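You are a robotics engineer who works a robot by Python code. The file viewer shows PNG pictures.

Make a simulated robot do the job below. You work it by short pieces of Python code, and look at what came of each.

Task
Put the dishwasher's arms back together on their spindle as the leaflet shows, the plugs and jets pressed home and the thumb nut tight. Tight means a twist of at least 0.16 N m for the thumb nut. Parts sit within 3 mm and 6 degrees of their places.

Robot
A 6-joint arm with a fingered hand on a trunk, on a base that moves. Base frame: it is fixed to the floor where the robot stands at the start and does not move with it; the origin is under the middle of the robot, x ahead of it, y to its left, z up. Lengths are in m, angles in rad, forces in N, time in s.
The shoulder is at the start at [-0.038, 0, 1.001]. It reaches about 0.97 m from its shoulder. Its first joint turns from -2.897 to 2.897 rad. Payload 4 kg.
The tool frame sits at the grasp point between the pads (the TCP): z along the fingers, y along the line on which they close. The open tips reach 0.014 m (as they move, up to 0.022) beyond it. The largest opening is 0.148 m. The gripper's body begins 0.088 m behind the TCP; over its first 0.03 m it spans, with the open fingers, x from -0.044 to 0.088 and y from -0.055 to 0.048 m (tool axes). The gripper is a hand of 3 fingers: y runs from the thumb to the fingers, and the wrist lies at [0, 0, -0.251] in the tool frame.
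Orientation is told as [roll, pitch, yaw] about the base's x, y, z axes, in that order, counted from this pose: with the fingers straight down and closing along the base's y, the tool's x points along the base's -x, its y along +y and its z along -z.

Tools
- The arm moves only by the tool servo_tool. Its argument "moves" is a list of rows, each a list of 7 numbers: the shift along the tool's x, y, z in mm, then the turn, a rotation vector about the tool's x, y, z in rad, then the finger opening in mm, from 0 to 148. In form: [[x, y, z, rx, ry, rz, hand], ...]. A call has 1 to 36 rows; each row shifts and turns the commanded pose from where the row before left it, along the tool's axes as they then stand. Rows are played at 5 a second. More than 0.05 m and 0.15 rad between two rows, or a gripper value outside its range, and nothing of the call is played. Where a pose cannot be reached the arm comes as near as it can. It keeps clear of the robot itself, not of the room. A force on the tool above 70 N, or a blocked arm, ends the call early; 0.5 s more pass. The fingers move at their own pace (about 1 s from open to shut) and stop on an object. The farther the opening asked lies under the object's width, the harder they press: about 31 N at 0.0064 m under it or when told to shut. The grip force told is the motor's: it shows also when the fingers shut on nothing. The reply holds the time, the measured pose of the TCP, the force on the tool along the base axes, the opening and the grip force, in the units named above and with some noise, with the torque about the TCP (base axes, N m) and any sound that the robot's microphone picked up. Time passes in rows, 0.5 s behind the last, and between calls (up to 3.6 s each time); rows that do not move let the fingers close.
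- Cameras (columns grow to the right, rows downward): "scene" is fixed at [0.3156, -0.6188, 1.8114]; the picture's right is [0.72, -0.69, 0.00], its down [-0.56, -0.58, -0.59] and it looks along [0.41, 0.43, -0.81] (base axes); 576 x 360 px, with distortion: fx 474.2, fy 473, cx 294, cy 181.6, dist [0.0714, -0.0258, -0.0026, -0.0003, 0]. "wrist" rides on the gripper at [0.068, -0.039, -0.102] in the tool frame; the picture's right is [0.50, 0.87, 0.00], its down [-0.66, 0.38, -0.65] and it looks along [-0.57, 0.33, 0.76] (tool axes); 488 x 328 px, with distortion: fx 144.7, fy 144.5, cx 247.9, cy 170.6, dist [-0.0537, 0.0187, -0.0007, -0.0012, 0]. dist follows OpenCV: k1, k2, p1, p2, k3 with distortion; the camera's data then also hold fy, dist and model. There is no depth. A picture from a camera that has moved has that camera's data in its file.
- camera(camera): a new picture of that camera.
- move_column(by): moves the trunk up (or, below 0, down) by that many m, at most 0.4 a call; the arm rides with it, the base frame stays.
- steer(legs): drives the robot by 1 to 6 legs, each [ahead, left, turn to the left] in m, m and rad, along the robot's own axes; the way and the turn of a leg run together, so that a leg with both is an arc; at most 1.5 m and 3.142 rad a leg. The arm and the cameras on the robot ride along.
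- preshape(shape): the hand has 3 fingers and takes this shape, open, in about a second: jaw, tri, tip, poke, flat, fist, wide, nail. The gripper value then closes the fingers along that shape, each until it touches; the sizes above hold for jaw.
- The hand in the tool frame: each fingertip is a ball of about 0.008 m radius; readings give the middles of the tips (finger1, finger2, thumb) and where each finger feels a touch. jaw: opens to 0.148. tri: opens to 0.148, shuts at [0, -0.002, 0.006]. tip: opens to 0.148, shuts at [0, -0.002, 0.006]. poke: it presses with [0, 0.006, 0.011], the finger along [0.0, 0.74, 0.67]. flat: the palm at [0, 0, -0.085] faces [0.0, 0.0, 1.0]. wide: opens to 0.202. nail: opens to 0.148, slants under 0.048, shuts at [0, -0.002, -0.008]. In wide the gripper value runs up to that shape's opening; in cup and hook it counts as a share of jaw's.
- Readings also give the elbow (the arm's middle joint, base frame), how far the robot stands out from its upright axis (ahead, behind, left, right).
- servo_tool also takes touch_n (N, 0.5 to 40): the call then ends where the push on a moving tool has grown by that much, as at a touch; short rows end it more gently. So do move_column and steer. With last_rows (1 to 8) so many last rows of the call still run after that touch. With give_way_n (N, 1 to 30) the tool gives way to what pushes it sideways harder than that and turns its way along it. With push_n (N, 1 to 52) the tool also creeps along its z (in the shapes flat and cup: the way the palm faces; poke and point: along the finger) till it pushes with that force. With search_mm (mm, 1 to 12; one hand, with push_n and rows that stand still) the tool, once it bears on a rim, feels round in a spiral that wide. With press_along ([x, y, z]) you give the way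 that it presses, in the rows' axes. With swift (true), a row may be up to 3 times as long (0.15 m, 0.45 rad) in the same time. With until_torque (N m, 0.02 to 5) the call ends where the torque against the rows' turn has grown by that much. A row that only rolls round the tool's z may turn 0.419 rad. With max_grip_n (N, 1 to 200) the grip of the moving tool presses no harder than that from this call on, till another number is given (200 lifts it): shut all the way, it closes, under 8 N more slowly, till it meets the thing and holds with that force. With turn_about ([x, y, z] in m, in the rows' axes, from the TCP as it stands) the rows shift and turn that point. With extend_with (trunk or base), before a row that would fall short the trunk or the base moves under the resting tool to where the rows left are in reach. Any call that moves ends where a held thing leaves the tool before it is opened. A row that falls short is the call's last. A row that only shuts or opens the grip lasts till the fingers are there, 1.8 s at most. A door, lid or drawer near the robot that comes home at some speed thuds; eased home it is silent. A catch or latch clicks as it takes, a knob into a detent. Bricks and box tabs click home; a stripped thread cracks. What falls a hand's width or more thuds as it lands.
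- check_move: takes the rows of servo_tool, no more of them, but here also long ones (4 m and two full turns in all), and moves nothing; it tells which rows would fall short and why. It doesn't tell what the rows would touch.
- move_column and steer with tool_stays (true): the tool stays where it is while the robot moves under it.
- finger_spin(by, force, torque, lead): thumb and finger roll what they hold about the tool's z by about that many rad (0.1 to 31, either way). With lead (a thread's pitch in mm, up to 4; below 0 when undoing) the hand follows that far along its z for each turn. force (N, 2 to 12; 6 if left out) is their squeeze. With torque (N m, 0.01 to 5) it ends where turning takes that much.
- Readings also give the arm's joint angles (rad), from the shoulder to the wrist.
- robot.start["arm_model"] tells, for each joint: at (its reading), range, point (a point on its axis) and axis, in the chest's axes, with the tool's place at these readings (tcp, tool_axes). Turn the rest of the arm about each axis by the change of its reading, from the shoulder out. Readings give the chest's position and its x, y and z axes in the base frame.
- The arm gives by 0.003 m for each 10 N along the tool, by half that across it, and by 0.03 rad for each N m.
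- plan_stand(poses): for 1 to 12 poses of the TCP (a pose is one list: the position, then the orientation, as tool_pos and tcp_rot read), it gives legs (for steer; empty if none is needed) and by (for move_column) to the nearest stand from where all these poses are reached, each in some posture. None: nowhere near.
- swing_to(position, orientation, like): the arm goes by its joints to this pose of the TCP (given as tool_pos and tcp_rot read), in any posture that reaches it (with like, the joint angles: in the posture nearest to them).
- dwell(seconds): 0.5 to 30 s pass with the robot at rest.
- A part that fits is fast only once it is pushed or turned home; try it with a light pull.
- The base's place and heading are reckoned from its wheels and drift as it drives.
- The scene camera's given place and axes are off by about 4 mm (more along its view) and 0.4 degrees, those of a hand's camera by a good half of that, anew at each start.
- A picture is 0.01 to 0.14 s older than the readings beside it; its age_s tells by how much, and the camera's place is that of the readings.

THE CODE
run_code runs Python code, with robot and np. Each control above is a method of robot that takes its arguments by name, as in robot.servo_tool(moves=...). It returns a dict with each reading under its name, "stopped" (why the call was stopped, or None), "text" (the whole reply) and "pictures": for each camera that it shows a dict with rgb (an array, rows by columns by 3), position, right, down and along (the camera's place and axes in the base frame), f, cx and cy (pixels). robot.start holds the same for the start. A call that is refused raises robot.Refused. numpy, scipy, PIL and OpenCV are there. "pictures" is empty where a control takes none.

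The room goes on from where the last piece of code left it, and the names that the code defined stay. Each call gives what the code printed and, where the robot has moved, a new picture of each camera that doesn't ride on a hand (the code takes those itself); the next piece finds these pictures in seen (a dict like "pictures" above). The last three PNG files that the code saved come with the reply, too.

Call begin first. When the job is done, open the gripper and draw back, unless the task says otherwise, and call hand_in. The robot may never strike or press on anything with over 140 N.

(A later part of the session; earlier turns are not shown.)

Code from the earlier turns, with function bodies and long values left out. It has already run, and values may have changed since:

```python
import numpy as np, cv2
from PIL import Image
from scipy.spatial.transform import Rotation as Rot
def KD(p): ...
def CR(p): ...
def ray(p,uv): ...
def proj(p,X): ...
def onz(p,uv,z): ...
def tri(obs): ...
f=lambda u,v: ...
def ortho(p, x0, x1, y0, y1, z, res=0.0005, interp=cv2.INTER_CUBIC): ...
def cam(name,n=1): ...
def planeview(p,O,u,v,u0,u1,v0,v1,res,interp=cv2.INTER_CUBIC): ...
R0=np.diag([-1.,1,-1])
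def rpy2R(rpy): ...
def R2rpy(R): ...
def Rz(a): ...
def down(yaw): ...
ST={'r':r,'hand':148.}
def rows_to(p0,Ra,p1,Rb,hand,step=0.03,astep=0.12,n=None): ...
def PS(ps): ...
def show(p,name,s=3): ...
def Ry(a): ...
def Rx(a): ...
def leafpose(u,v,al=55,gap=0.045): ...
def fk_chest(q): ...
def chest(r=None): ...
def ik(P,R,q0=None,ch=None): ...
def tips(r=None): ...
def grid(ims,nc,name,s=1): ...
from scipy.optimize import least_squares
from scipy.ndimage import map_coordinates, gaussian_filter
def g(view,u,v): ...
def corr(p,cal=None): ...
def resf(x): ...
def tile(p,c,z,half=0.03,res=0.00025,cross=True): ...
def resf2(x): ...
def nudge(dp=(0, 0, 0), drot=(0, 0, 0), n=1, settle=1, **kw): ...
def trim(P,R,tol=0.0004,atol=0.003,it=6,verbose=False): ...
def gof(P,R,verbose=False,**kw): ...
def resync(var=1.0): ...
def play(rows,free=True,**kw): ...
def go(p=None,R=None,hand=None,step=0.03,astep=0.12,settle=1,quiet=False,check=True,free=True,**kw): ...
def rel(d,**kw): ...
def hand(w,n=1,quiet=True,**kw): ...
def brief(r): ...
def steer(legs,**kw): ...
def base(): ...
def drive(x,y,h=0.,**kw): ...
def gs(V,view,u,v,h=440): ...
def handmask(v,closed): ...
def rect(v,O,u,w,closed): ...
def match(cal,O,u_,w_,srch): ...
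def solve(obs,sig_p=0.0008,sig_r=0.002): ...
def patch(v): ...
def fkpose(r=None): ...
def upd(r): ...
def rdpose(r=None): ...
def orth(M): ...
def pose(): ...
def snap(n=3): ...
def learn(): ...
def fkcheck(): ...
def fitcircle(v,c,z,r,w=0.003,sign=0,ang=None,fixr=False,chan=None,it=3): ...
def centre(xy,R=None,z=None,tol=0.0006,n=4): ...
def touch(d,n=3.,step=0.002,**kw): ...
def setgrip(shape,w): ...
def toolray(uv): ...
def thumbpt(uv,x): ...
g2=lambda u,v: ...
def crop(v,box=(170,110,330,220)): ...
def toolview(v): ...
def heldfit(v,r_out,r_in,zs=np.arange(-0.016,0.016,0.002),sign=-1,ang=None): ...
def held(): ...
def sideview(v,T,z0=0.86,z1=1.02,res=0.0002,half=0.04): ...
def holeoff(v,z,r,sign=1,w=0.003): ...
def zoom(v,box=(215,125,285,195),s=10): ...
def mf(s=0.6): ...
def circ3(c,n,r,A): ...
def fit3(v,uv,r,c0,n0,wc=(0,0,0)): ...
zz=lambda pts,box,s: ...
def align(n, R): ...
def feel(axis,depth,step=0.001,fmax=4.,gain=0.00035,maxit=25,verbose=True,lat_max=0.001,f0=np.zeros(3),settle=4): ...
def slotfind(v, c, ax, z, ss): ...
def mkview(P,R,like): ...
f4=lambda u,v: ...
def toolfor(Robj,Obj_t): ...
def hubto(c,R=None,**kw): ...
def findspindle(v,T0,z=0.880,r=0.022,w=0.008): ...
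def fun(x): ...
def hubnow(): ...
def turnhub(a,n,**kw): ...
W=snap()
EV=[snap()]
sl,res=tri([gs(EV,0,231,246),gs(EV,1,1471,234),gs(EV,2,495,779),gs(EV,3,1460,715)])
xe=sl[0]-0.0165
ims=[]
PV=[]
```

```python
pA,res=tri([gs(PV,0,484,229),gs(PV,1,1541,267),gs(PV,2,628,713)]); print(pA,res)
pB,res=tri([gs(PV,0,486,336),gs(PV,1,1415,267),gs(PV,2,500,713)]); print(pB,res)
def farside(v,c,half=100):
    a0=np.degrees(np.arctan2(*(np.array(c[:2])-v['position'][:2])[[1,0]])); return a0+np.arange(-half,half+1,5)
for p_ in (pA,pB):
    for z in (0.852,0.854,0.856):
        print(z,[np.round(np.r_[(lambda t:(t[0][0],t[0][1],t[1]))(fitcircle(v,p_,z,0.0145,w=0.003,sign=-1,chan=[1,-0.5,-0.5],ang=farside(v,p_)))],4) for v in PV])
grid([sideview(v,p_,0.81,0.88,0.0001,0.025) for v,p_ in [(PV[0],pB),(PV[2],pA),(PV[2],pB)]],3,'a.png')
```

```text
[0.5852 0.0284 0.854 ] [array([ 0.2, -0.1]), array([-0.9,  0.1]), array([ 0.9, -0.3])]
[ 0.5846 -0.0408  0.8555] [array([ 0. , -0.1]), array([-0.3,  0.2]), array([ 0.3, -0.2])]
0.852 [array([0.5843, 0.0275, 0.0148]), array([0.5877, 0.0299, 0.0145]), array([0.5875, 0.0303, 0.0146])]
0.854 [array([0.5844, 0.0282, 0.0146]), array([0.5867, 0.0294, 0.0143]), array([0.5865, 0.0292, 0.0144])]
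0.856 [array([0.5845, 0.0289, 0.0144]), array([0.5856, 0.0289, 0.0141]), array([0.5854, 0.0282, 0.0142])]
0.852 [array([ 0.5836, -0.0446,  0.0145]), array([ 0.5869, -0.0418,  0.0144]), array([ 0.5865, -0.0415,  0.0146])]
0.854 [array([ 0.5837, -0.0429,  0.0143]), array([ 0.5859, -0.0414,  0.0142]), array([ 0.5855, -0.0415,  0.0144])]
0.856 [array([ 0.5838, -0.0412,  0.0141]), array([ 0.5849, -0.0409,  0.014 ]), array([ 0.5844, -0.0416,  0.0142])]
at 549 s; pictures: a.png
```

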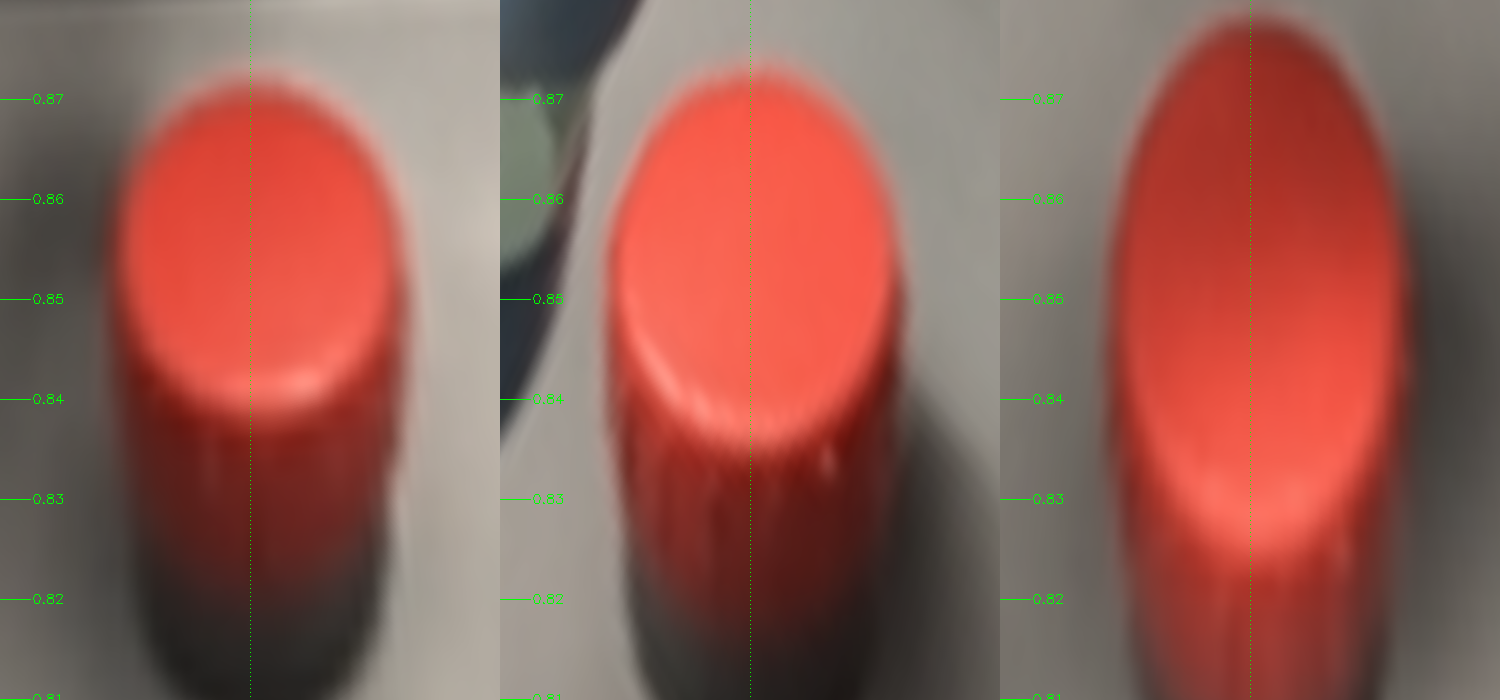

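```python
def fitplug(v,c,z=0.856): 
    c,rr,e=fitcircle(v,c,z,0.0142,w=0.003,sign=-1,chan=[1,-0.5,-0.5],ang=farside(v,c)); print('  plug',c,round(rr,4),'tool',v['tool'][0]); return c
def pickplug(c):
    go([c[0],c[1],0.90],down(np.radians(-120)),quiet=True)
    setgrip('jaw',46)
    go([c[0],c[1],0.878],step=0.006,quiet=True,settle=2)
    c=fitplug(snap(),c)
    go([c[0],c[1],0.8555],step=0.003,quiet=True,settle=2,touch_n=3)
    c=fitplug(snap(),c)
    r=hand(0,3,quiet=True,max_grip_n=5); r=hand(0,4,quiet=False,max_grip_n=18); print(tips())
    r=touch([0,0,0.024],8,0.002)
    return c
c=pickplug([0.584,-0.0414])
W=snap(); grid([zoom(W,(195,90,305,200),8)],1,'a.png')
```

```text
jaw width 0.0448 [[0.0276, 0.0154, 0.006], [-0.0268, 0.0148, 0.0063], [-0.0001, -0.0314, 0.0061]]
  plug [ 0.5832 -0.0405  0.856 ] 0.014 tool [ 0.5838 -0.0414  0.876 ]
  plug [ 0.5838 -0.0412  0.856 ] 0.0139 tool [ 0.5824 -0.0399  0.8549]
clock=561.4 tool_pos=[0.5838, -0.0404, 0.8564] tcp_rot=[0.0, -0.001, -2.093] wrist_force=[-0.5, 0.5, 0.0] mean force=[0.11, -0.01, -0.11] wrist_torque=[-0.04, -0.03, 0.0] width=0.023 gripper_force=18.2 | stopped: None
   > touch: [[0.0141, 0.0097, 0.0053], [-0.0119, 0.0073, 0.0048], [-0.0002, -0.0116, 0.0052]]
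[[ 0.0186  0.0093  0.0047]
 [-0.0167  0.0098  0.0051]
 [-0.0002 -0.0165  0.0049]]
clock=564.2 tool_pos=[0.5824, -0.0412, 0.8813] tcp_rot=[0.0, 0.001, -2.093] wrist_force=[-0.2, -0.1, -0.6] wrist_torque=[0.0, 0.02, 0.01] width=0.023 gripper_force=17.8 | stopped: None
   > touch: [[0.0136, 0.0085, 0.0045], [-0.0129, 0.008, 0.0052], [0.0002, -0.0118, 0.0048]]
   fk [ 0.5824 -0.0409  0.8809]
at 564 s; pictures: scene, a.png
```

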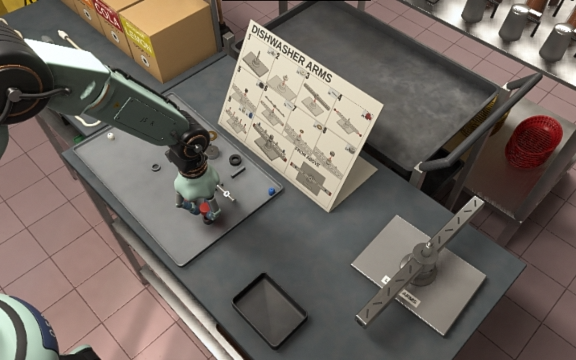

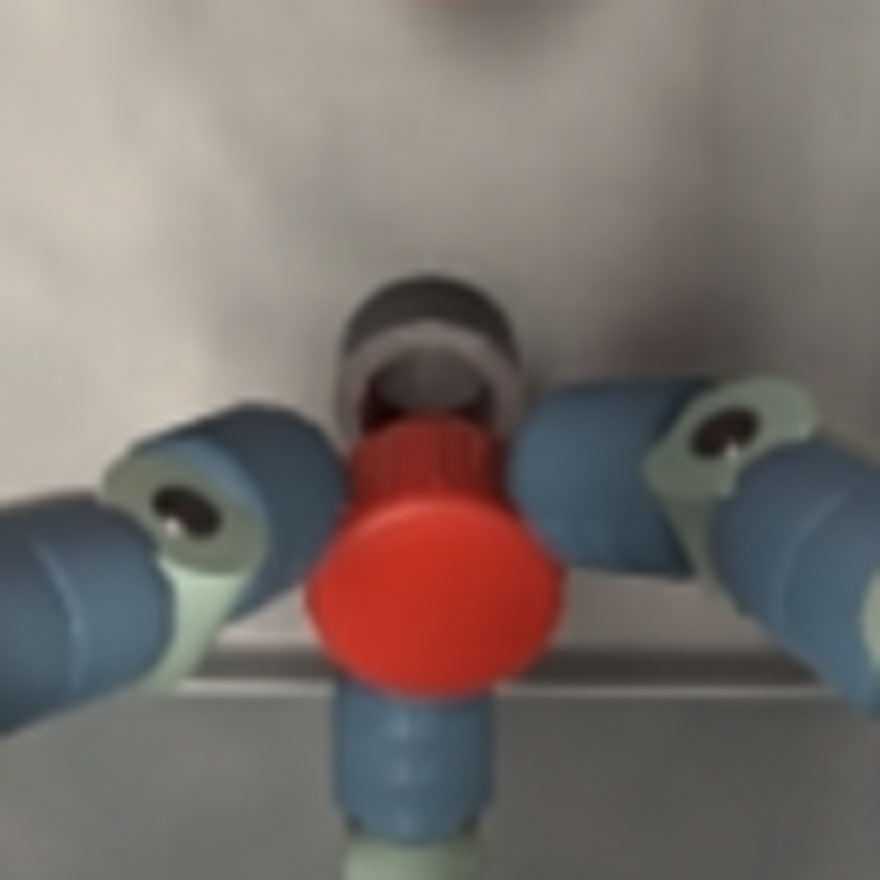

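```python
def edgepts(v,Xs,Ns,chan,sign,w=0.0015):
    # Xs: points on the model edge, Ns: outward directions; returns image points of the strongest edge
    img=v['rgb'].astype(np.float32)@np.array(chan,np.float32); t=np.linspace(-w,w,31)
    X=Xs[:,None,:]+t[None,:,None]*Ns[:,None,:]; uv=proj(v,X.reshape(-1,3))
    prof=map_coordinates(img,[uv[:,1],uv[:,0]],order=3,mode='nearest').reshape(len(Xs),-1)
    gr=sign*np.gradient(gaussian_filter(prof,(0,1.5)),axis=1); j=gr[:,1:-1].argmax(1)+1
    return uv.reshape(len(Xs),-1,2)[np.arange(len(Xs)),j],gr[np.arange(len(Xs)),j]
def plugfit(q,c0,r=0.0141,h=0.016,draw=None):
    c=np.array(c0,float); n=np.array([0,0,1.])
    a0=np.arctan2(*(q['position']-c)[[1,0]])
    for it in range(4):
        Rn=align(n,R0)@R0
        A=np.radians(np.arange(0,360,6.)); D=np.c_[np.cos(A),np.sin(A),0*A]@Rn.T
        uv,st=edgepts(q,c+r*D,D,[1,0,0],-1,0.003 if it==0 else 0.0015)
        B=a0+np.radians(np.arange(-32,33,4.)); E=np.c_[np.cos(B),np.sin(B),0*B]@Rn.T
        uv2,st2=edgepts(q,c-h*n+0.0145*E,E,[1,-0.5,-0.5],-1,0.004 if it==0 else 0.002)
        D1=ray(q,uv);D2=ray(q,uv2);o=q['position']
        def fun(x):
            nn=np.array([x[3],x[4],1.]);nn/=np.linalg.norm(nn); out=[]
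            for DD,cc,rr in ((D1,x[:3],r),(D2,x[:3]-x[5]*nn,0.0145)):
                X=o+(((cc-o)@nn)/(DD@nn))[:,None]*DD; out.append((np.linalg.norm(X-cc,axis=1)-rr)*1000)
            return np.concatenate(out)
        s=least_squares(fun,np.r_[c,n[:2]/n[2],h],loss='cauchy',f_scale=0.2,x_scale=[.001,.001,.001,.02,.02,.001])
        c=s.x[:3]; n=np.array([s.x[3],s.x[4],1.]); n/=np.linalg.norm(n); hh=s.x[5]
    im=zoom(q,(195,90,305,200),8).copy()
    for p in np.r_[uv,uv2]: cv2.circle(im,(int((p[0]-195+.5)*8),int((p[1]-90+.5)*8)),2,(0,255,0),-1)
    print('  top',np.round(c*1000,2),'tilt deg',np.round(np.degrees(n[:2]),2),'h',round(hh*1000,2),'res',round(float(np.median(np.abs(s.fun))),3))
    return c,n,im
def align(n,R):
    a=np.cross(R[:,2],-n); s=np.linalg.norm(a)
    if s<1e-9: return R
    return Rot.from_rotvec(a/s*np.arctan2(s,R[:,2]@-n)).as_matrix()@R
rel([0,0,0.03],step=0.01,quiet=True,settle=2)
W=snap(6); pc,pn,im1=plugfit(toolview(W),[-0.0005,0.0024,0])
v=PV[2]; q=toolview(v); Fv=v['tool'][1]@R0
_,_,im2=plugfit(q,Fv.T@(np.array([0.5844,-0.0416,0.856])-v['tool'][0])); print(np.degrees(Fv.T@[0,0,1])[:2])
grid([im1,im2],2,'a.png')
```

```text
top [ 2.79  4.43 -2.25] tilt deg [-4.48 -1.29] h 17.8 res 0.176
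  top [ -3.88   1.1  -45.49] tilt deg [2.53 0.07] h 13.99 res 0.095
[0.1669 0.0887]
at 566 s; pictures: scene, a.png
```

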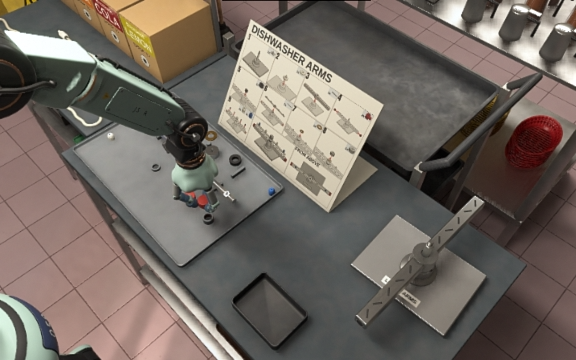

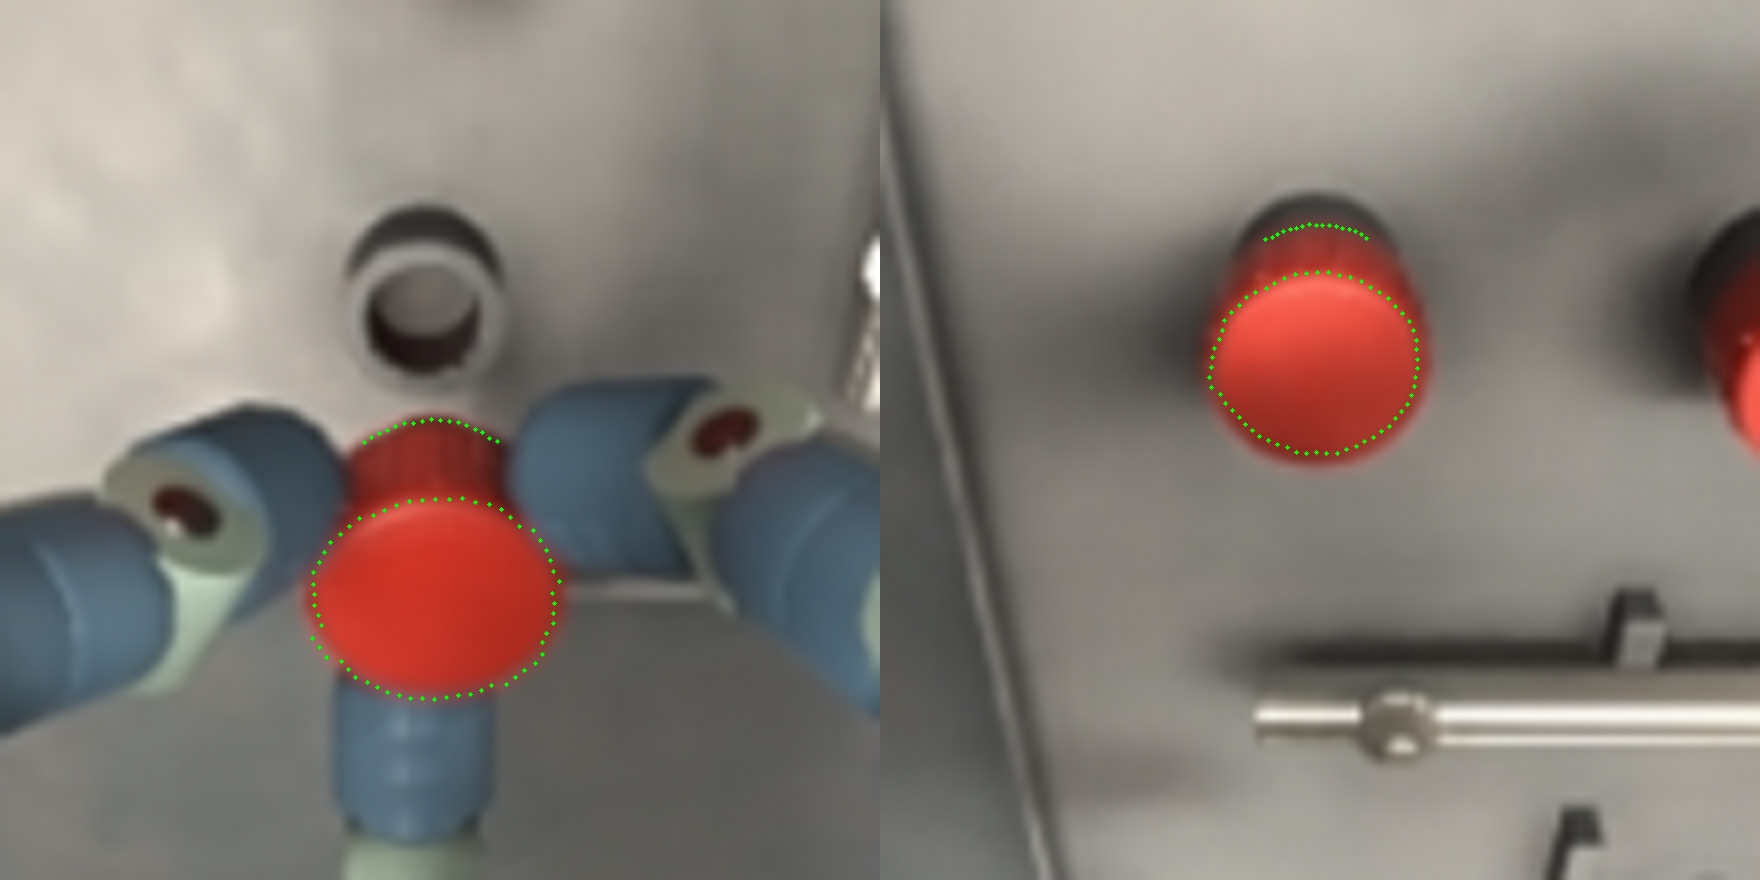

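```python
go([0.55,-0.025,1.06],down(np.radians(-120)),quiet=True)
drive(-0.04,-0.478)
Rhz=Ry(-np.pi/2)@down(np.radians(-120))
print(ST['r']['joint angles'])
for z in (1.06,0.895):
  for x in (0.50,0.56,0.63):
    print(x,z,ik([x,-0.478,z],Rhz,q0=[0,0.6,0,1.8,0,-0.8,0.5]))
print(R2rpy(Rhz))
```

```text
dt 4.2 base [-0.0382, -0.466, 0.008] [0.516, 0.26, 0.349, 0.26] [-0.309, 0.008]
clock=571.7 tool_pos=[0.4177, -0.4679, 1.0625] tcp_rot=[0.001, -0.001, -2.089] wrist_force=[0.3, -0.6, -0.2] wrist_torque=[0.02, -0.02, -0.01] width=0.0234 gripper_force=17.9 | stopped: None
   > touch: [[0.0144, 0.0084, 0.0052], [-0.0115, 0.0087, 0.0048], [0.0005, -0.0108, 0.0047]]
[0.007, 0.293, 0.0, 1.864, -0.002, 0.904, 0.518]
0.5 1.06 (array([ 0.0372,  0.68  ,  0.    ,  2.4554, -0.03  , -1.6464,  0.524 ]), np.float64(8.607643811801519e-07))
0.56 1.06 (array([ 0.0323,  0.7015,  0.    ,  2.2751, -0.0252, -1.4878,  0.528 ]), np.float64(1.9963413444479533e-06))
0.63 1.06 (array([ 0.0283,  0.7566,  0.    ,  2.0484, -0.0218, -1.3161,  0.531 ]), np.float64(4.504629650528206e-06))
0.5 0.895 (array([ 0.0359,  1.1941,  0.    ,  2.1825, -0.0301, -1.8875,  0.5168]), np.float64(9.237419388848094e-06))
0.56 0.895 (array([ 0.0314,  1.1743,  0.    ,  2.0239, -0.0244, -1.7093,  0.5225]), np.float64(4.171521653887506e-08))
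0.63 0.895 (array([ 0.0276,  1.1875,  0.    ,  1.8115, -0.0204, -1.5101,  0.5267]), np.float64(1.2973705632082565e-07))
[ 1.5708  0.5236 -1.5708]
at 572 s; pictures: scene
```

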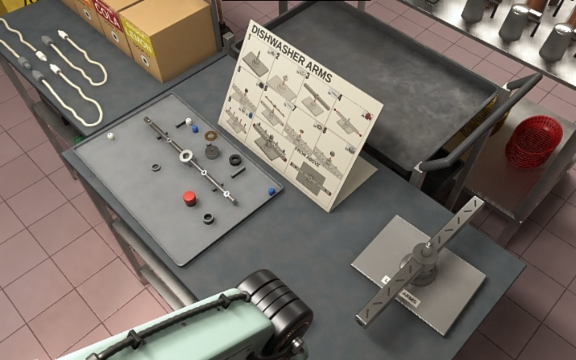

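```python
def swing(P,R,q0):
    q,e=ik(P,R,q0=q0); assert e<1e-3,(q,e)
    r=upd(robot.swing_to(position=list(map(float,P)),orientation=list(map(float,R2rpy(R))),like=list(map(float,q)))); resync(); brief(r); print(r['joint angles']); return r
swing([0.54,-0.478,1.06],Rhz,[0,0.6,0,1.8,0,-0.8,0.5])
go([0.56,-0.478,0.94],Rhz,step=0.015,quiet=True)
go([0.56,-0.478,0.897],Rhz,step=0.004,touch_n=5,settle=2); fkcheck()
W=snap(4); show(W,'wrist.png')
```

```text
Traceback (most recent call last):
  File "code83", line 5, in <module>
    swing([0.54,-0.478,1.06],Rhz,[0,0.6,0,1.8,0,-0.8,0.5])
    ~~~~~^^^^^^^^^^^^^^^^^^^^^^^^^^^^^^^^^^^^^^^^^^^^^^^^^
  File "code83", line 4, in swing
    r=upd(robot.swing_to(position=list(map(float,P)),orientation=list(map(float,R2rpy(R))),like=list(map(float,q)))); resync(); brief(r); print(r['joint angles']); return r
          ~~~~~~~~~~~~~~^^^^^^^^^^^^^^^^^^^^^^^^^^^^^^^^^^^^^^^^^^^^^^^^^^^^^^^^^^^^^^^^^^^^^^^^^^^^^^^^^^^^^^^^^^^
Refused: it found no way there; nothing moved
at 572 s; pictures: scene
```

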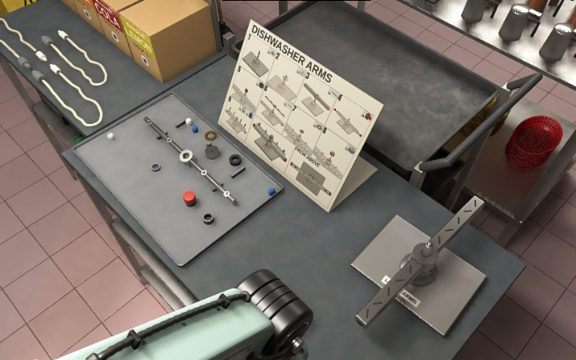

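```python
def pitchR(a,yw=-120): return Ry(-np.radians(a))@down(np.radians(yw))
def cross(P,a0,a1,yw=-120):
    q,_=ik(P,pitchR(a1,yw),q0=np.array(ST['r']['joint angles'])*[1,1,1,1,0,-1,1])
    return swing(P,pitchR(a1,yw),q)
Pm=np.array([0.50,base()[1]+0.54*np.tan(base()[2]),1.06])
for a in range(20,70,5): print(a,ik(Pm,pitchR(a),q0=[0,0.5,0,1.9,0,0.6-a*0.02,0.52])[0])
```

```text
20 [-0.0086  0.3083  0.      1.8997 -0.0135  0.5026  0.5499]
25 [-0.0094  0.2779  0.      1.9788 -0.0226  0.3668  0.5591]
30 [-0.0101  0.2542  0.      2.0543 -0.0432  0.2279  0.58  ]
35 [-0.0109  0.2382  0.      2.1257 -0.1337  0.0857  0.6708]
40 [-0.0116  0.2307  0.      2.1927  0.2088 -0.0631  0.3286]
45 [-0.0124  0.2324  0.      2.2546  0.07   -0.2132  0.468 ]
50 [-0.0132  0.2444  0.      2.3108  0.0459 -0.3684  0.4927]
55 [-0.0139  0.267   0.      2.3604  0.0359 -0.5279  0.5033]
60 [-0.0146  0.3008  0.      2.4025  0.0307 -0.6909  0.5094]
65 [-0.0152  0.3453  0.      2.4362  0.0276 -0.8564  0.5134]
at 572 s; pictures: none, as the robot has not moved
```

```python
go(Pm,pitchR(28),quiet=True,astep=0.08)
cross(Pm,28,48)
go([0.55,-0.478,1.0],Rhz,step=0.015,astep=0.08,quiet=True)
go([0.56,-0.478,0.94],Rhz,step=0.015,quiet=True)
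go([0.56,-0.478,0.897],Rhz,step=0.004,touch_n=5,settle=2); fkcheck()
W=snap(4); show(W,'wrist.png')
```

```text
clock=574.9 tool_pos=[0.4998, -0.4612, 1.0603] tcp_rot=[0.766, 0.382, -1.941] wrist_force=[-0.1, 0.0, -0.1] wrist_torque=[0.01, -0.01, -0.01] width=0.0232 gripper_force=17.9 | stopped: None
   > touch: [[0.0136, 0.0082, 0.0044], [-0.0121, 0.0077, 0.005], [-0.0008, -0.0107, 0.0049]]
[-0.009, 0.236, 0.0, 2.292, 0.04, -0.307, 0.497]
clock=581.5 tool_pos=[0.5612, -0.4766, 0.8974] tcp_rot=[1.575, 0.523, -1.568] wrist_force=[-0.1, 0.5, -0.5] mean force=[0.04, 0.19, -0.06] wrist_torque=[-0.05, -0.01, -0.03] width=0.0234 gripper_force=18.0 | stopped: None
   > touch: [[0.0143, 0.0089, 0.0052], [-0.0119, 0.009, 0.0047], [0.0004, -0.0113, 0.0052]]
read-fk mm [0.3 0.6 0.2] rot [-0.1 -1.3 -2.3] | cam-fk [-0.1  0.8  1.3] [ 0.8  0.3 -0.4]
at 582 s; pictures: scene, wrist.png
```

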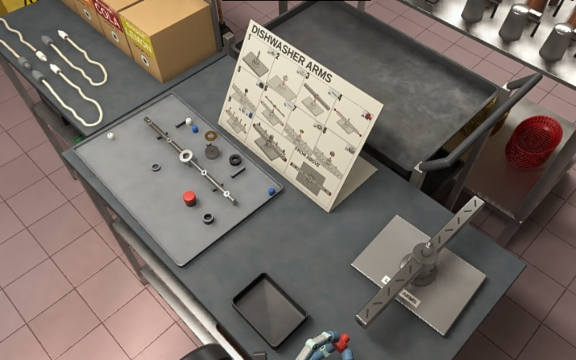

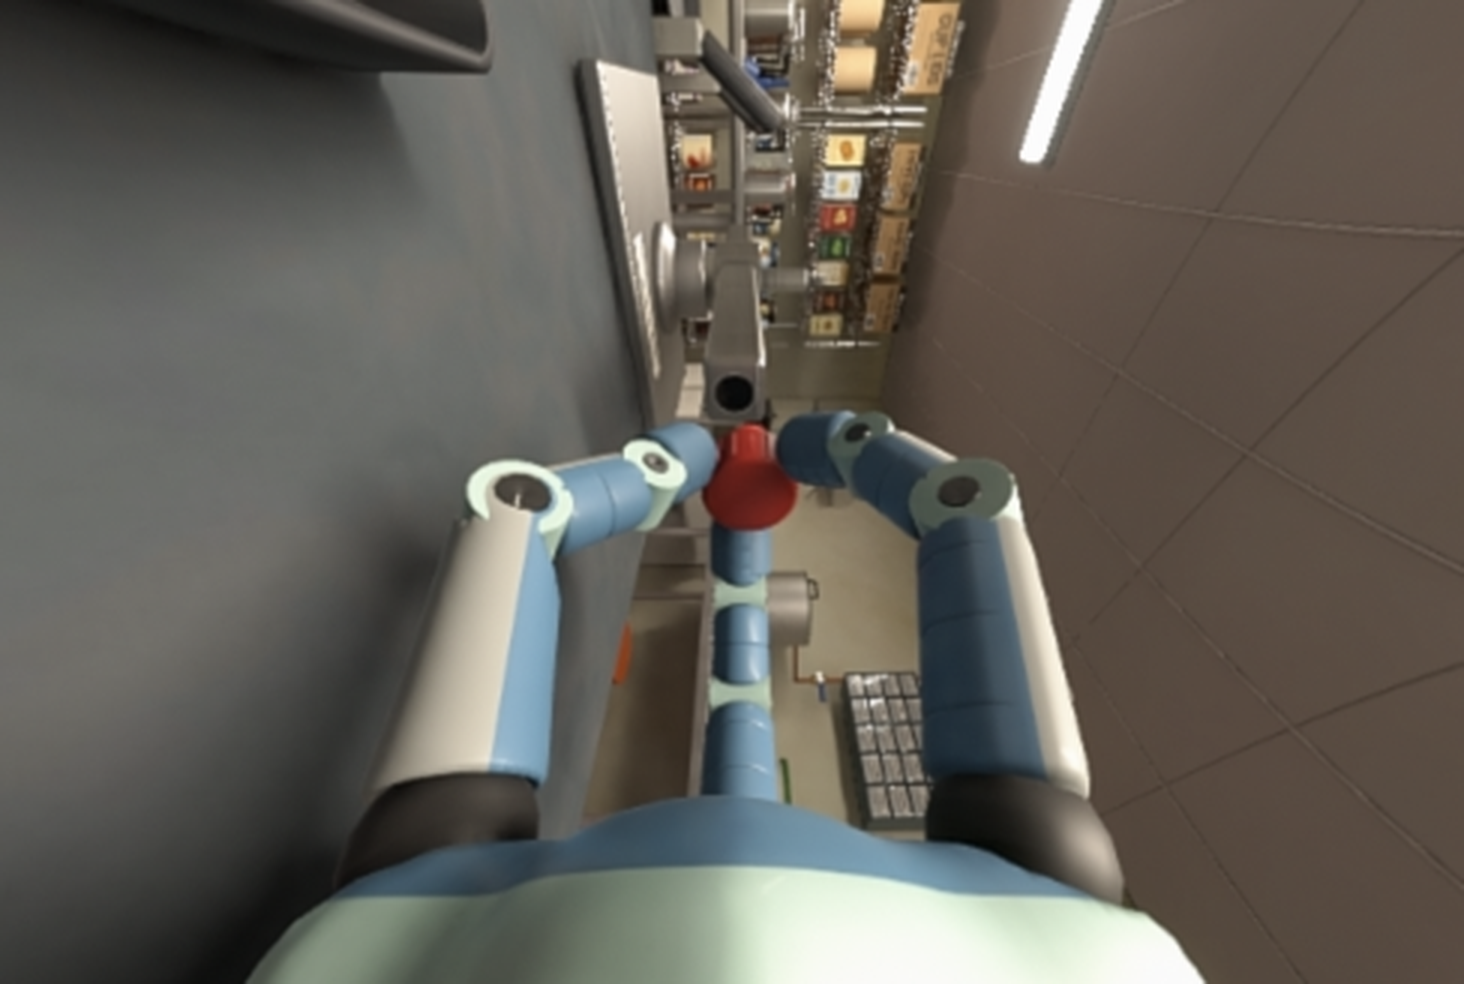

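```python
def darkblob(v,uv0,rad=12):
    u0,v0=int(round(uv0[0])),int(round(uv0[1])); S=8
    c=v['rgb'][v0-rad:v0+rad+1,u0-rad:u0+rad+1].astype(np.float32).mean(2); c=cv2.resize(c,None,fx=S,fy=S,interpolation=cv2.INTER_CUBIC)
    m=c.shape[0]//2; lo=c[m-16:m+16,m-16:m+16].min()
    ring=[c[int(m+8*8.2*np.sin(a)*0.9),int(m+8*8.2*np.cos(a)*0.9)] for a in np.arange(0,6.28,0.3)]
    th=(lo+np.median(ring))/2; n,lab=cv2.connectedComponents((c<th).astype(np.uint8)); l=lab[m,m]
    yy,xx=np.nonzero(lab==l); return np.array([u0-rad+(xx.mean()+.5)/S-.5,v0-rad+(yy.mean()+.5)/S-.5]),np.sqrt(len(xx)/np.pi)/S
HA=W; ua,ra=darkblob(HA,f(733,393)); print(ua,ra)
go([0.56,-0.478,0.915],Rhz,step=0.006,quiet=True)
go(None,pitchR(90,-210),astep=0.1,quiet=True,settle=2)
HB=snap(4); show(HB,'wrist.png')
```

```text
[244.4134 130.7129] 6.023896332520351
at 586 s; pictures: scene, wrist.png
```

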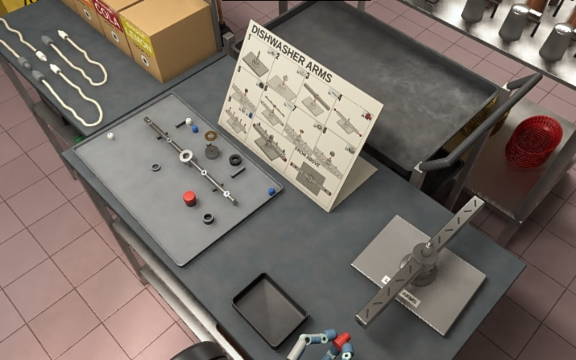

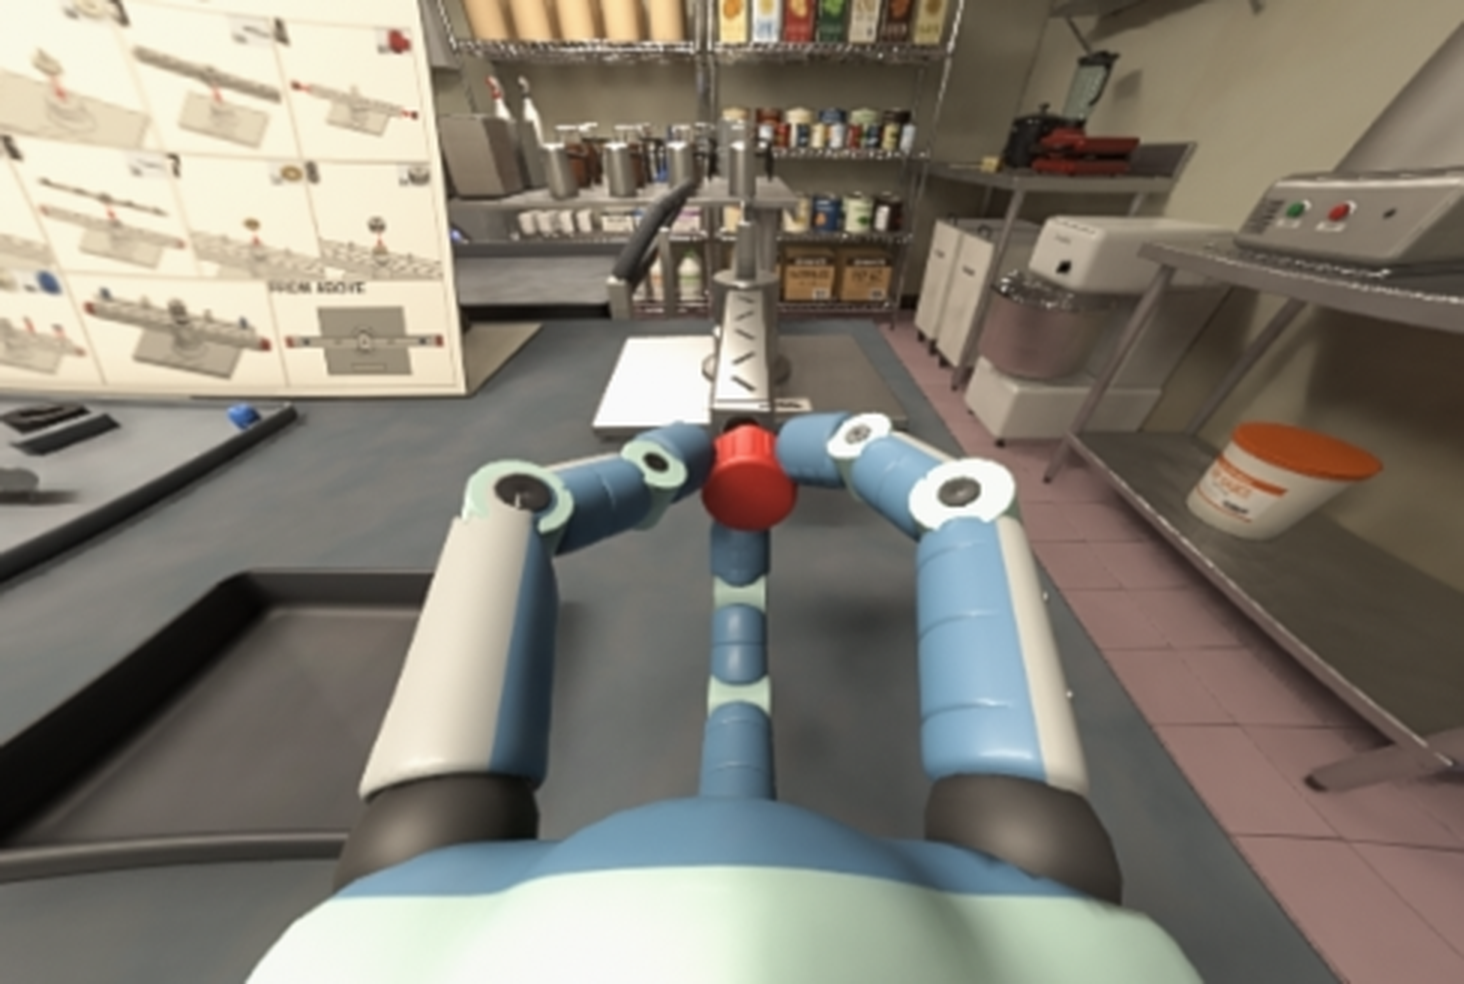

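```python
go([0.555,-0.478,0.902],None,step=0.004,quiet=True,settle=2,touch_n=4)
HB=snap(4); S=cam('scene',8)
guess=proj(HB,np.array([0.636,-0.478,0.895])); print(guess)
ub,rb=darkblob(HB,guess); print(ub,rb)
sock,res=tri([(HA,ua),(HB,ub)]); print('socket',sock,res)
print('spindle',tri([(HA,f(806,281)),(HB,proj(HB,np.array([0.8395,-0.4795,0.95])))]))
def endview(v,c,ax=np.array([1.,0,0]),half=0.025,res=0.0001):
    u=np.cross(ax,[0,0,1]); im=planeview(v,np.array(c),u,np.array([0,0,1.]),-half,half-1e-9,-half,half-1e-9,res).copy(); h=int(round(half/res))
    im[::4,h]=(0,255,0); im[h,::4]=(0,255,0); cv2.circle(im,(h,h),int(0.008/res),(255,255,0),1); return im
grid([endview(HA,sock),endview(HB,sock),cv2.resize(S['rgb'][305:355,322:372],(500,500),interpolation=cv2.INTER_CUBIC)],3,'a.png')
Image.fromarray(ortho(HB,0.62,0.88,-0.51,-0.45,0.909,0.0003)).save('b.png')
```

```text
[246.196  128.0807]
[245.5198 132.3594] 5.815533114601598
socket [ 0.6245 -0.4773  0.8946] [array([-0.,  0.]), array([-0., -0.])]
spindle (array([ 0.8336, -0.4807,  0.9492]), [array([ 0.6, -0.5]), array([0.5, 0.7])])
at 588 s; pictures: scene, a.png, b.png
```

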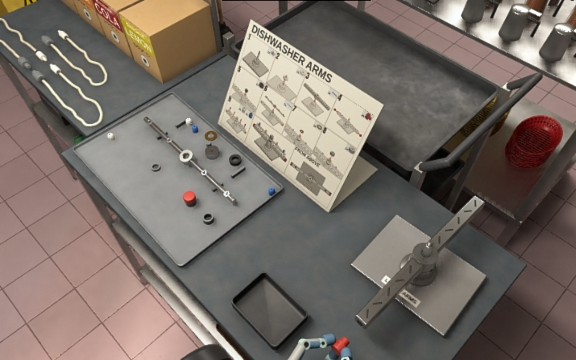

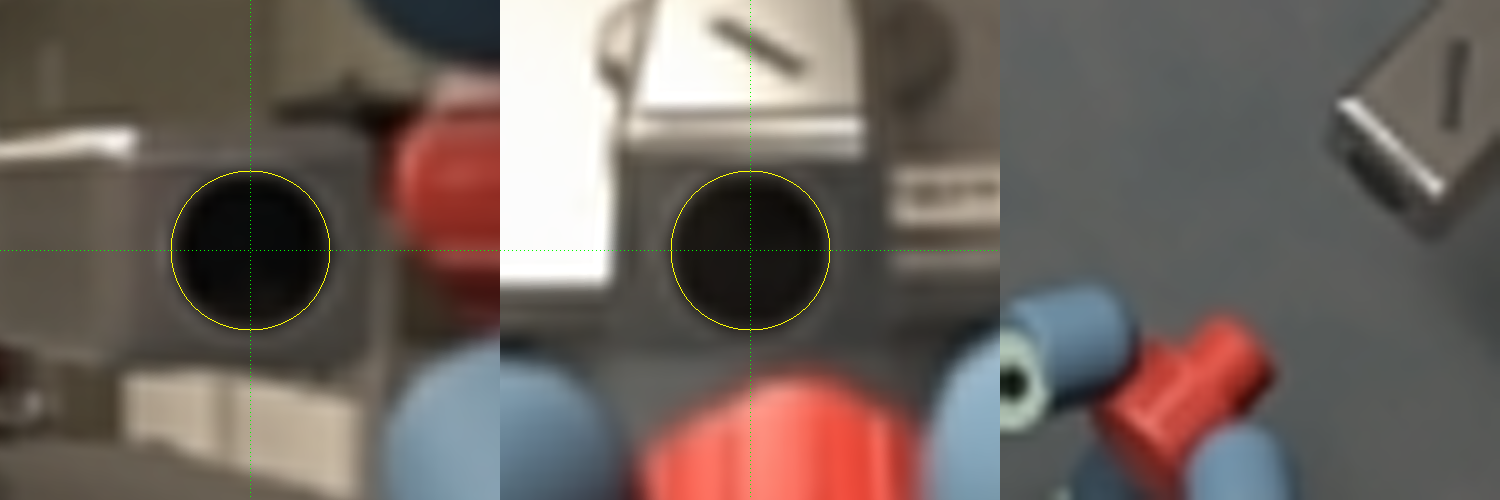

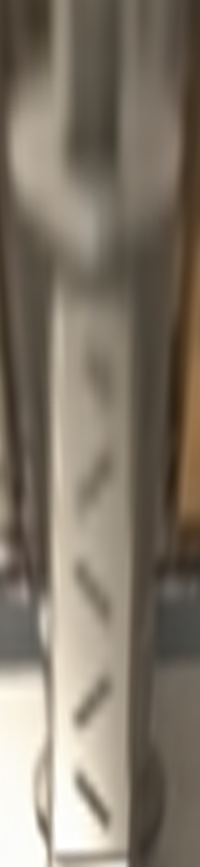

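```python
axd=Rz(np.radians(-0.6))@[1,0,0]; Ri=Rz(np.radians(-0.6))@pitchR(90,-210)
stem_t=np.array([0.0003,0.0025,0.0315])
def stemnow(): P,R=pose(); return P+R@stem_t
apex=proj(HB,sock+[0,-0.0047,-0.0122]); o=HB['position']; d=ray(HB,apex); P,R=HB['tool']; t=((P+R@stem_t-o)@R[:,2])/(d@R[:,2]); print('apex rel. to assumed tip',(o+t*d-(P+R@stem_t))*1000)
go(sock-0.010*axd-Ri@stem_t,Ri,step=0.004,quiet=True,settle=2,touch_n=3)
HC=snap(4); print('stem',stemnow(),'socket',sock)
go(sock-0.004*axd-Ri@stem_t,Ri,step=0.002,quiet=True,settle=2,touch_n=3)
HD=snap(4); S=cam('scene',8); print('stem',stemnow(),'socket',sock); F0=mf(2); print(F0)
grid([endview(HC,sock),endview(HD,sock),cv2.resize(S['rgb'][300:350,330:380],(500,500),interpolation=cv2.INTER_CUBIC)],3,'a.png')
```

```text
apex rel. to assumed tip [ 0.0355 -0.3926  5.0539]
stem [ 0.6162 -0.4783  0.8943] socket [ 0.6245 -0.4773  0.8946]
stem [ 0.6198 -0.4772  0.8952] socket [ 0.6245 -0.4773  0.8946]
[-0.1  -0.22  0.03]
at 593 s; pictures: scene, a.png
```

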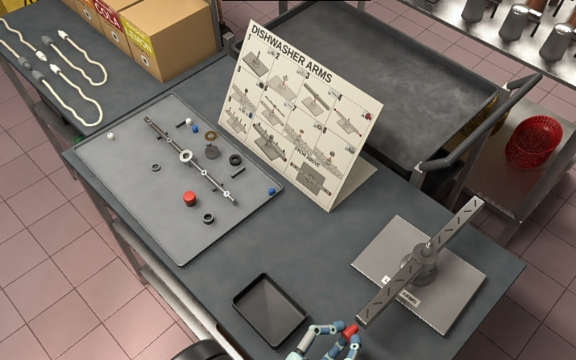

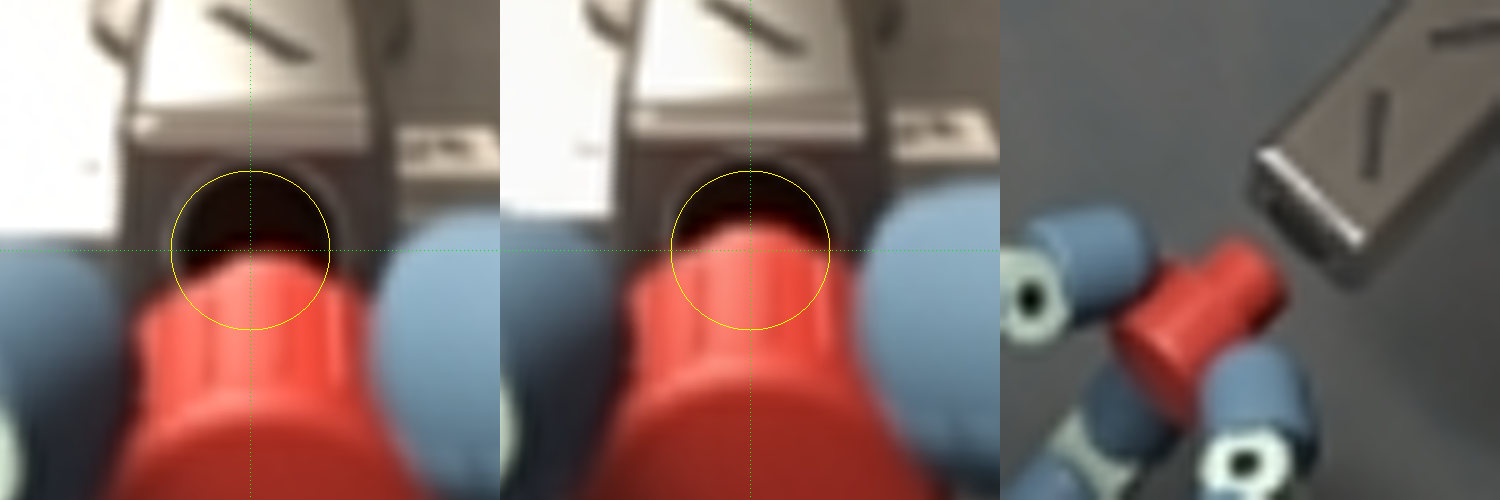

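```python
r=touch(0.016*axd,3,0.001); print('stem-socket',(stemnow()-sock)*1000,mf(1)-F0)
HE=snap(4); S=cam('scene',8)
grid([endview(HE,sock),cv2.resize(S['rgb'][300:350,330:380],(500,500),interpolation=cv2.INTER_CUBIC)],2,'a.png')
```

```text
clock=596.7 tool_pos=[0.6048, -0.4752, 0.8964] tcp_rot=[-1.575, 1.047, 1.554] wrist_force=[-3.4, 0.5, -1.8] wrist_torque=[0.01, -0.01, -0.01] width=0.0233 gripper_force=18.2 | stopped: None
   > touch: [[0.0144, 0.0085, 0.0054], [-0.0116, 0.0088, 0.0053], [0.0001, -0.011, 0.0049]]
   fk [ 0.604  -0.4745  0.8968]
stem-socket [10.9046  0.033   1.2406] [-2.47  0.05 -0.38]
at 598 s; pictures: scene, a.png
```

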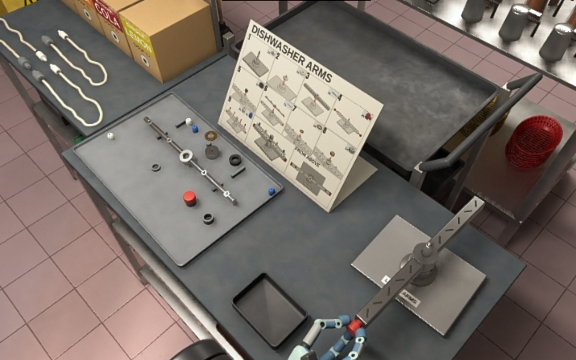

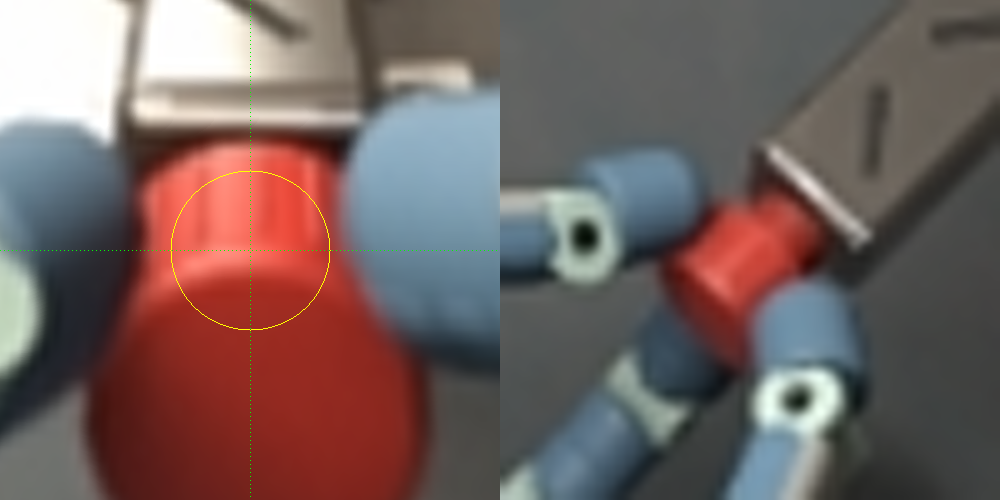

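```python
hand(0,2,max_grip_n=30)
def press(axis,fmax,step=0.001,maxit=20,f0=np.zeros(3),ref=None,gain=0.0002,ims=None):
    axis=np.array(axis,float); F=mf(0.6)-f0
    for i in range(maxit):
        fa=-F@axis; fl=F+fa*axis
        if fa>fmax: break
        lat=fl*gain if np.linalg.norm(fl)>0.8 else fl*0
        if np.linalg.norm(lat)>0.0007: lat*=0.0007/np.linalg.norm(lat)
        r=nudge(lat+step*axis,settle=3); F=np.array(r['mean force'])-f0
        extra=[l for l in r['text'].split('\n') if not l.startswith(('clock','tool_pos','tcp_rot','wrist_','mean force','width','gripper_force','shape','fingertips:','joint','elbow','trunk','robot x','stands','chest','touch'))]
        print('  ',np.round((ref() if ref else pose()[0])*1000,1),np.round(F,1),r['wrist_torque'],r['width'],r['gripper_force'],extra)
        if r['stopped']: break
    resync(); return r
r=press(axd,16,maxit=12,f0=F0,ref=lambda:stemnow()-sock)
HE=snap(4); S=cam('scene',8); brief(r)
grid([endview(HE,sock),cv2.resize(S['rgb'][300:350,330:380],(500,500),interpolation=cv2.INTER_CUBIC)],2,'a.png')
```

```text
[11.6  0.   1.4] [-3.2 -0.  -0.8] [0.03, 0.02, -0.01] 0.0238 30.2 []
   [11.5  0.9  1.1] [-3.3  0.5 -0.5] [0.02, -0.02, -0.02] 0.0234 30.0 []
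   [13.4  0.9  1.6] [-2.7  0.3 -0.7] [0.02, 0.05, -0.02] 0.0234 29.7 []
   [14.4  0.   1.7] [-2.7  0.2 -0.8] [-0.02, 0.01, -0.03] 0.0234 30.0 []
   [15.1 -0.   1.8] [-3.1  0.6 -0.9] [0.0, 0.01, -0.01] 0.0234 30.0 []
   [15.6  0.8  1.9] [-4.2  0.3 -0.6] [0.01, 0.05, -0.02] 0.0234 29.8 []
   [15.8  1.3  1. ] [-5.6  0.2 -1.2] [0.0, 0.06, -0.03] 0.0234 30.1 []
   [16.1  1.3  2. ] [-6.   0.6 -0.2] [0.0, 0.01, 0.0] 0.0234 30.0 []
   [15.5  1.3  0.6] [-6.3 -0.1 -0.9] [0.0, 0.03, 0.01] 0.0234 29.8 []
   [17.   1.3  0.9] [-8.6  0.2  0.3] [0.0, 0.04, -0.04] 0.0234 30.1 []
   [18.3 -0.2  2. ] [-11.3   0.1   0.3] [-0.01, -0.04, -0.03] 0.0234 30.5 []
   [21.1 -0.6  1.7] [-8.7  0.4  0.5] [0.05, 0.0, -0.04] 0.0234 29.3 ['heard: snap']
clock=609.9 tool_pos=[0.6144, -0.4741, 0.8967] tcp_rot=[-1.572, 1.047, 1.555] wrist_force=[-8.7, 0.7, 0.1] mean force=[-8.84, 0.14, 0.5] wrist_torque=[0.05, 0.0, -0.04] width=0.0234 gripper_force=29.3 | stopped: None
   > touch: [[0.0141, 0.0097, 0.0055], [-0.0115, 0.0089, 0.0047], [0.0, -0.0105, 0.0045]]
   > heard: snap
at 610 s; pictures: scene, a.png
```

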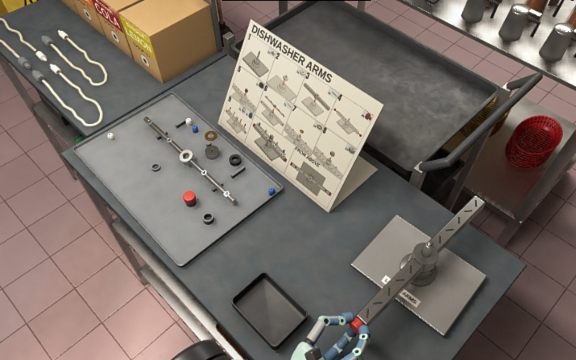

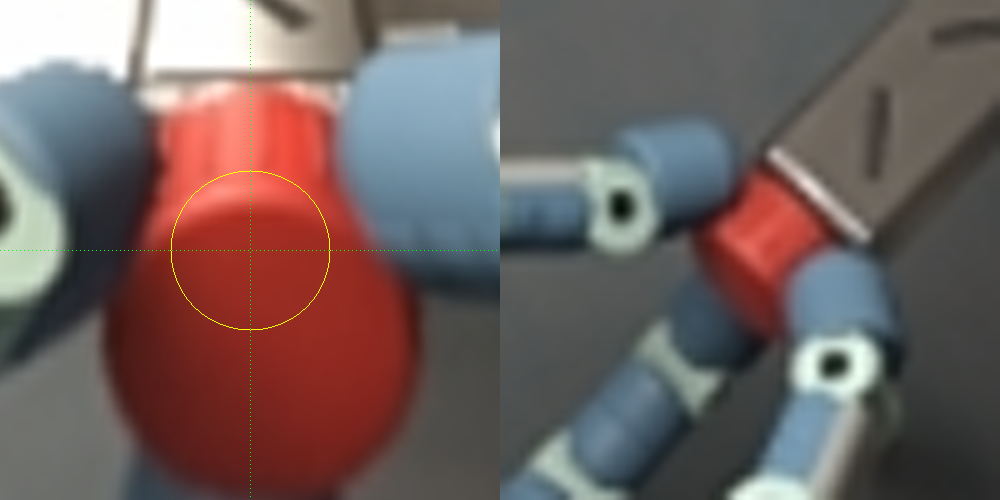

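```python
r=press(axd,15,maxit=4,f0=F0,ref=lambda:stemnow()-sock)
for i in range(9):
    r=nudge(-0.001*axd,settle=3); F=np.array(r['mean force'])-F0; print(np.round((stemnow()-sock)*1000,1),np.round(F,1))
    if F[0]>2.5: break
nudge(0.0008*axd); resync()
hand(0,2,max_grip_n=4); hand(50,2)
rel(-0.04*axd,step=0.008,quiet=True,settle=2)
HE=snap(4); S=cam('scene',8)
grid([zoom(HE,(215,90,285,160),7),cv2.resize(S['rgb'][300:350,330:380],(490,490),interpolation=cv2.INTER_CUBIC)],2,'a.png',1.5)
```

```text
[21.1 -1.1  1.4] [-8.6  0.2  0. ] [-0.04, -0.02, -0.05] 0.0234 30.2 []
   [22.1 -1.1  1.8] [-9.   0.6 -0.5] [-0.03, -0.02, -0.02] 0.0234 31.0 []
   [22.1 -1.1  1.3] [-10.2  -0.2  -0.1] [0.02, -0.01, -0.03] 0.0234 30.2 []
   [22.6  0.9  1.6] [-12.3   0.6  -0.1] [0.0, -0.03, -0.02] 0.0234 30.2 []
[22.7 -0.6  2. ] [-10.7   0.6  -0.4]
[22.5  1.2  0.6] [-6.9  0.9 -1.2]
[22.5  1.2  1.2] [-3.9  0.4 -0.9]
[22.5  1.2  1.2] [-3.8  0.4 -0.8]
[22.5  0.3  1.1] [-2.2  0.5 -0.9]
[21.5  0.   1.1] [-0.4  0.6 -0.3]
[21.7  0.9  1.6] [ 1.   0.4 -0.6]
[20.4 -0.5  1.3] [ 3.2  0.3 -0.2]
at 626 s; pictures: scene, a.png
```

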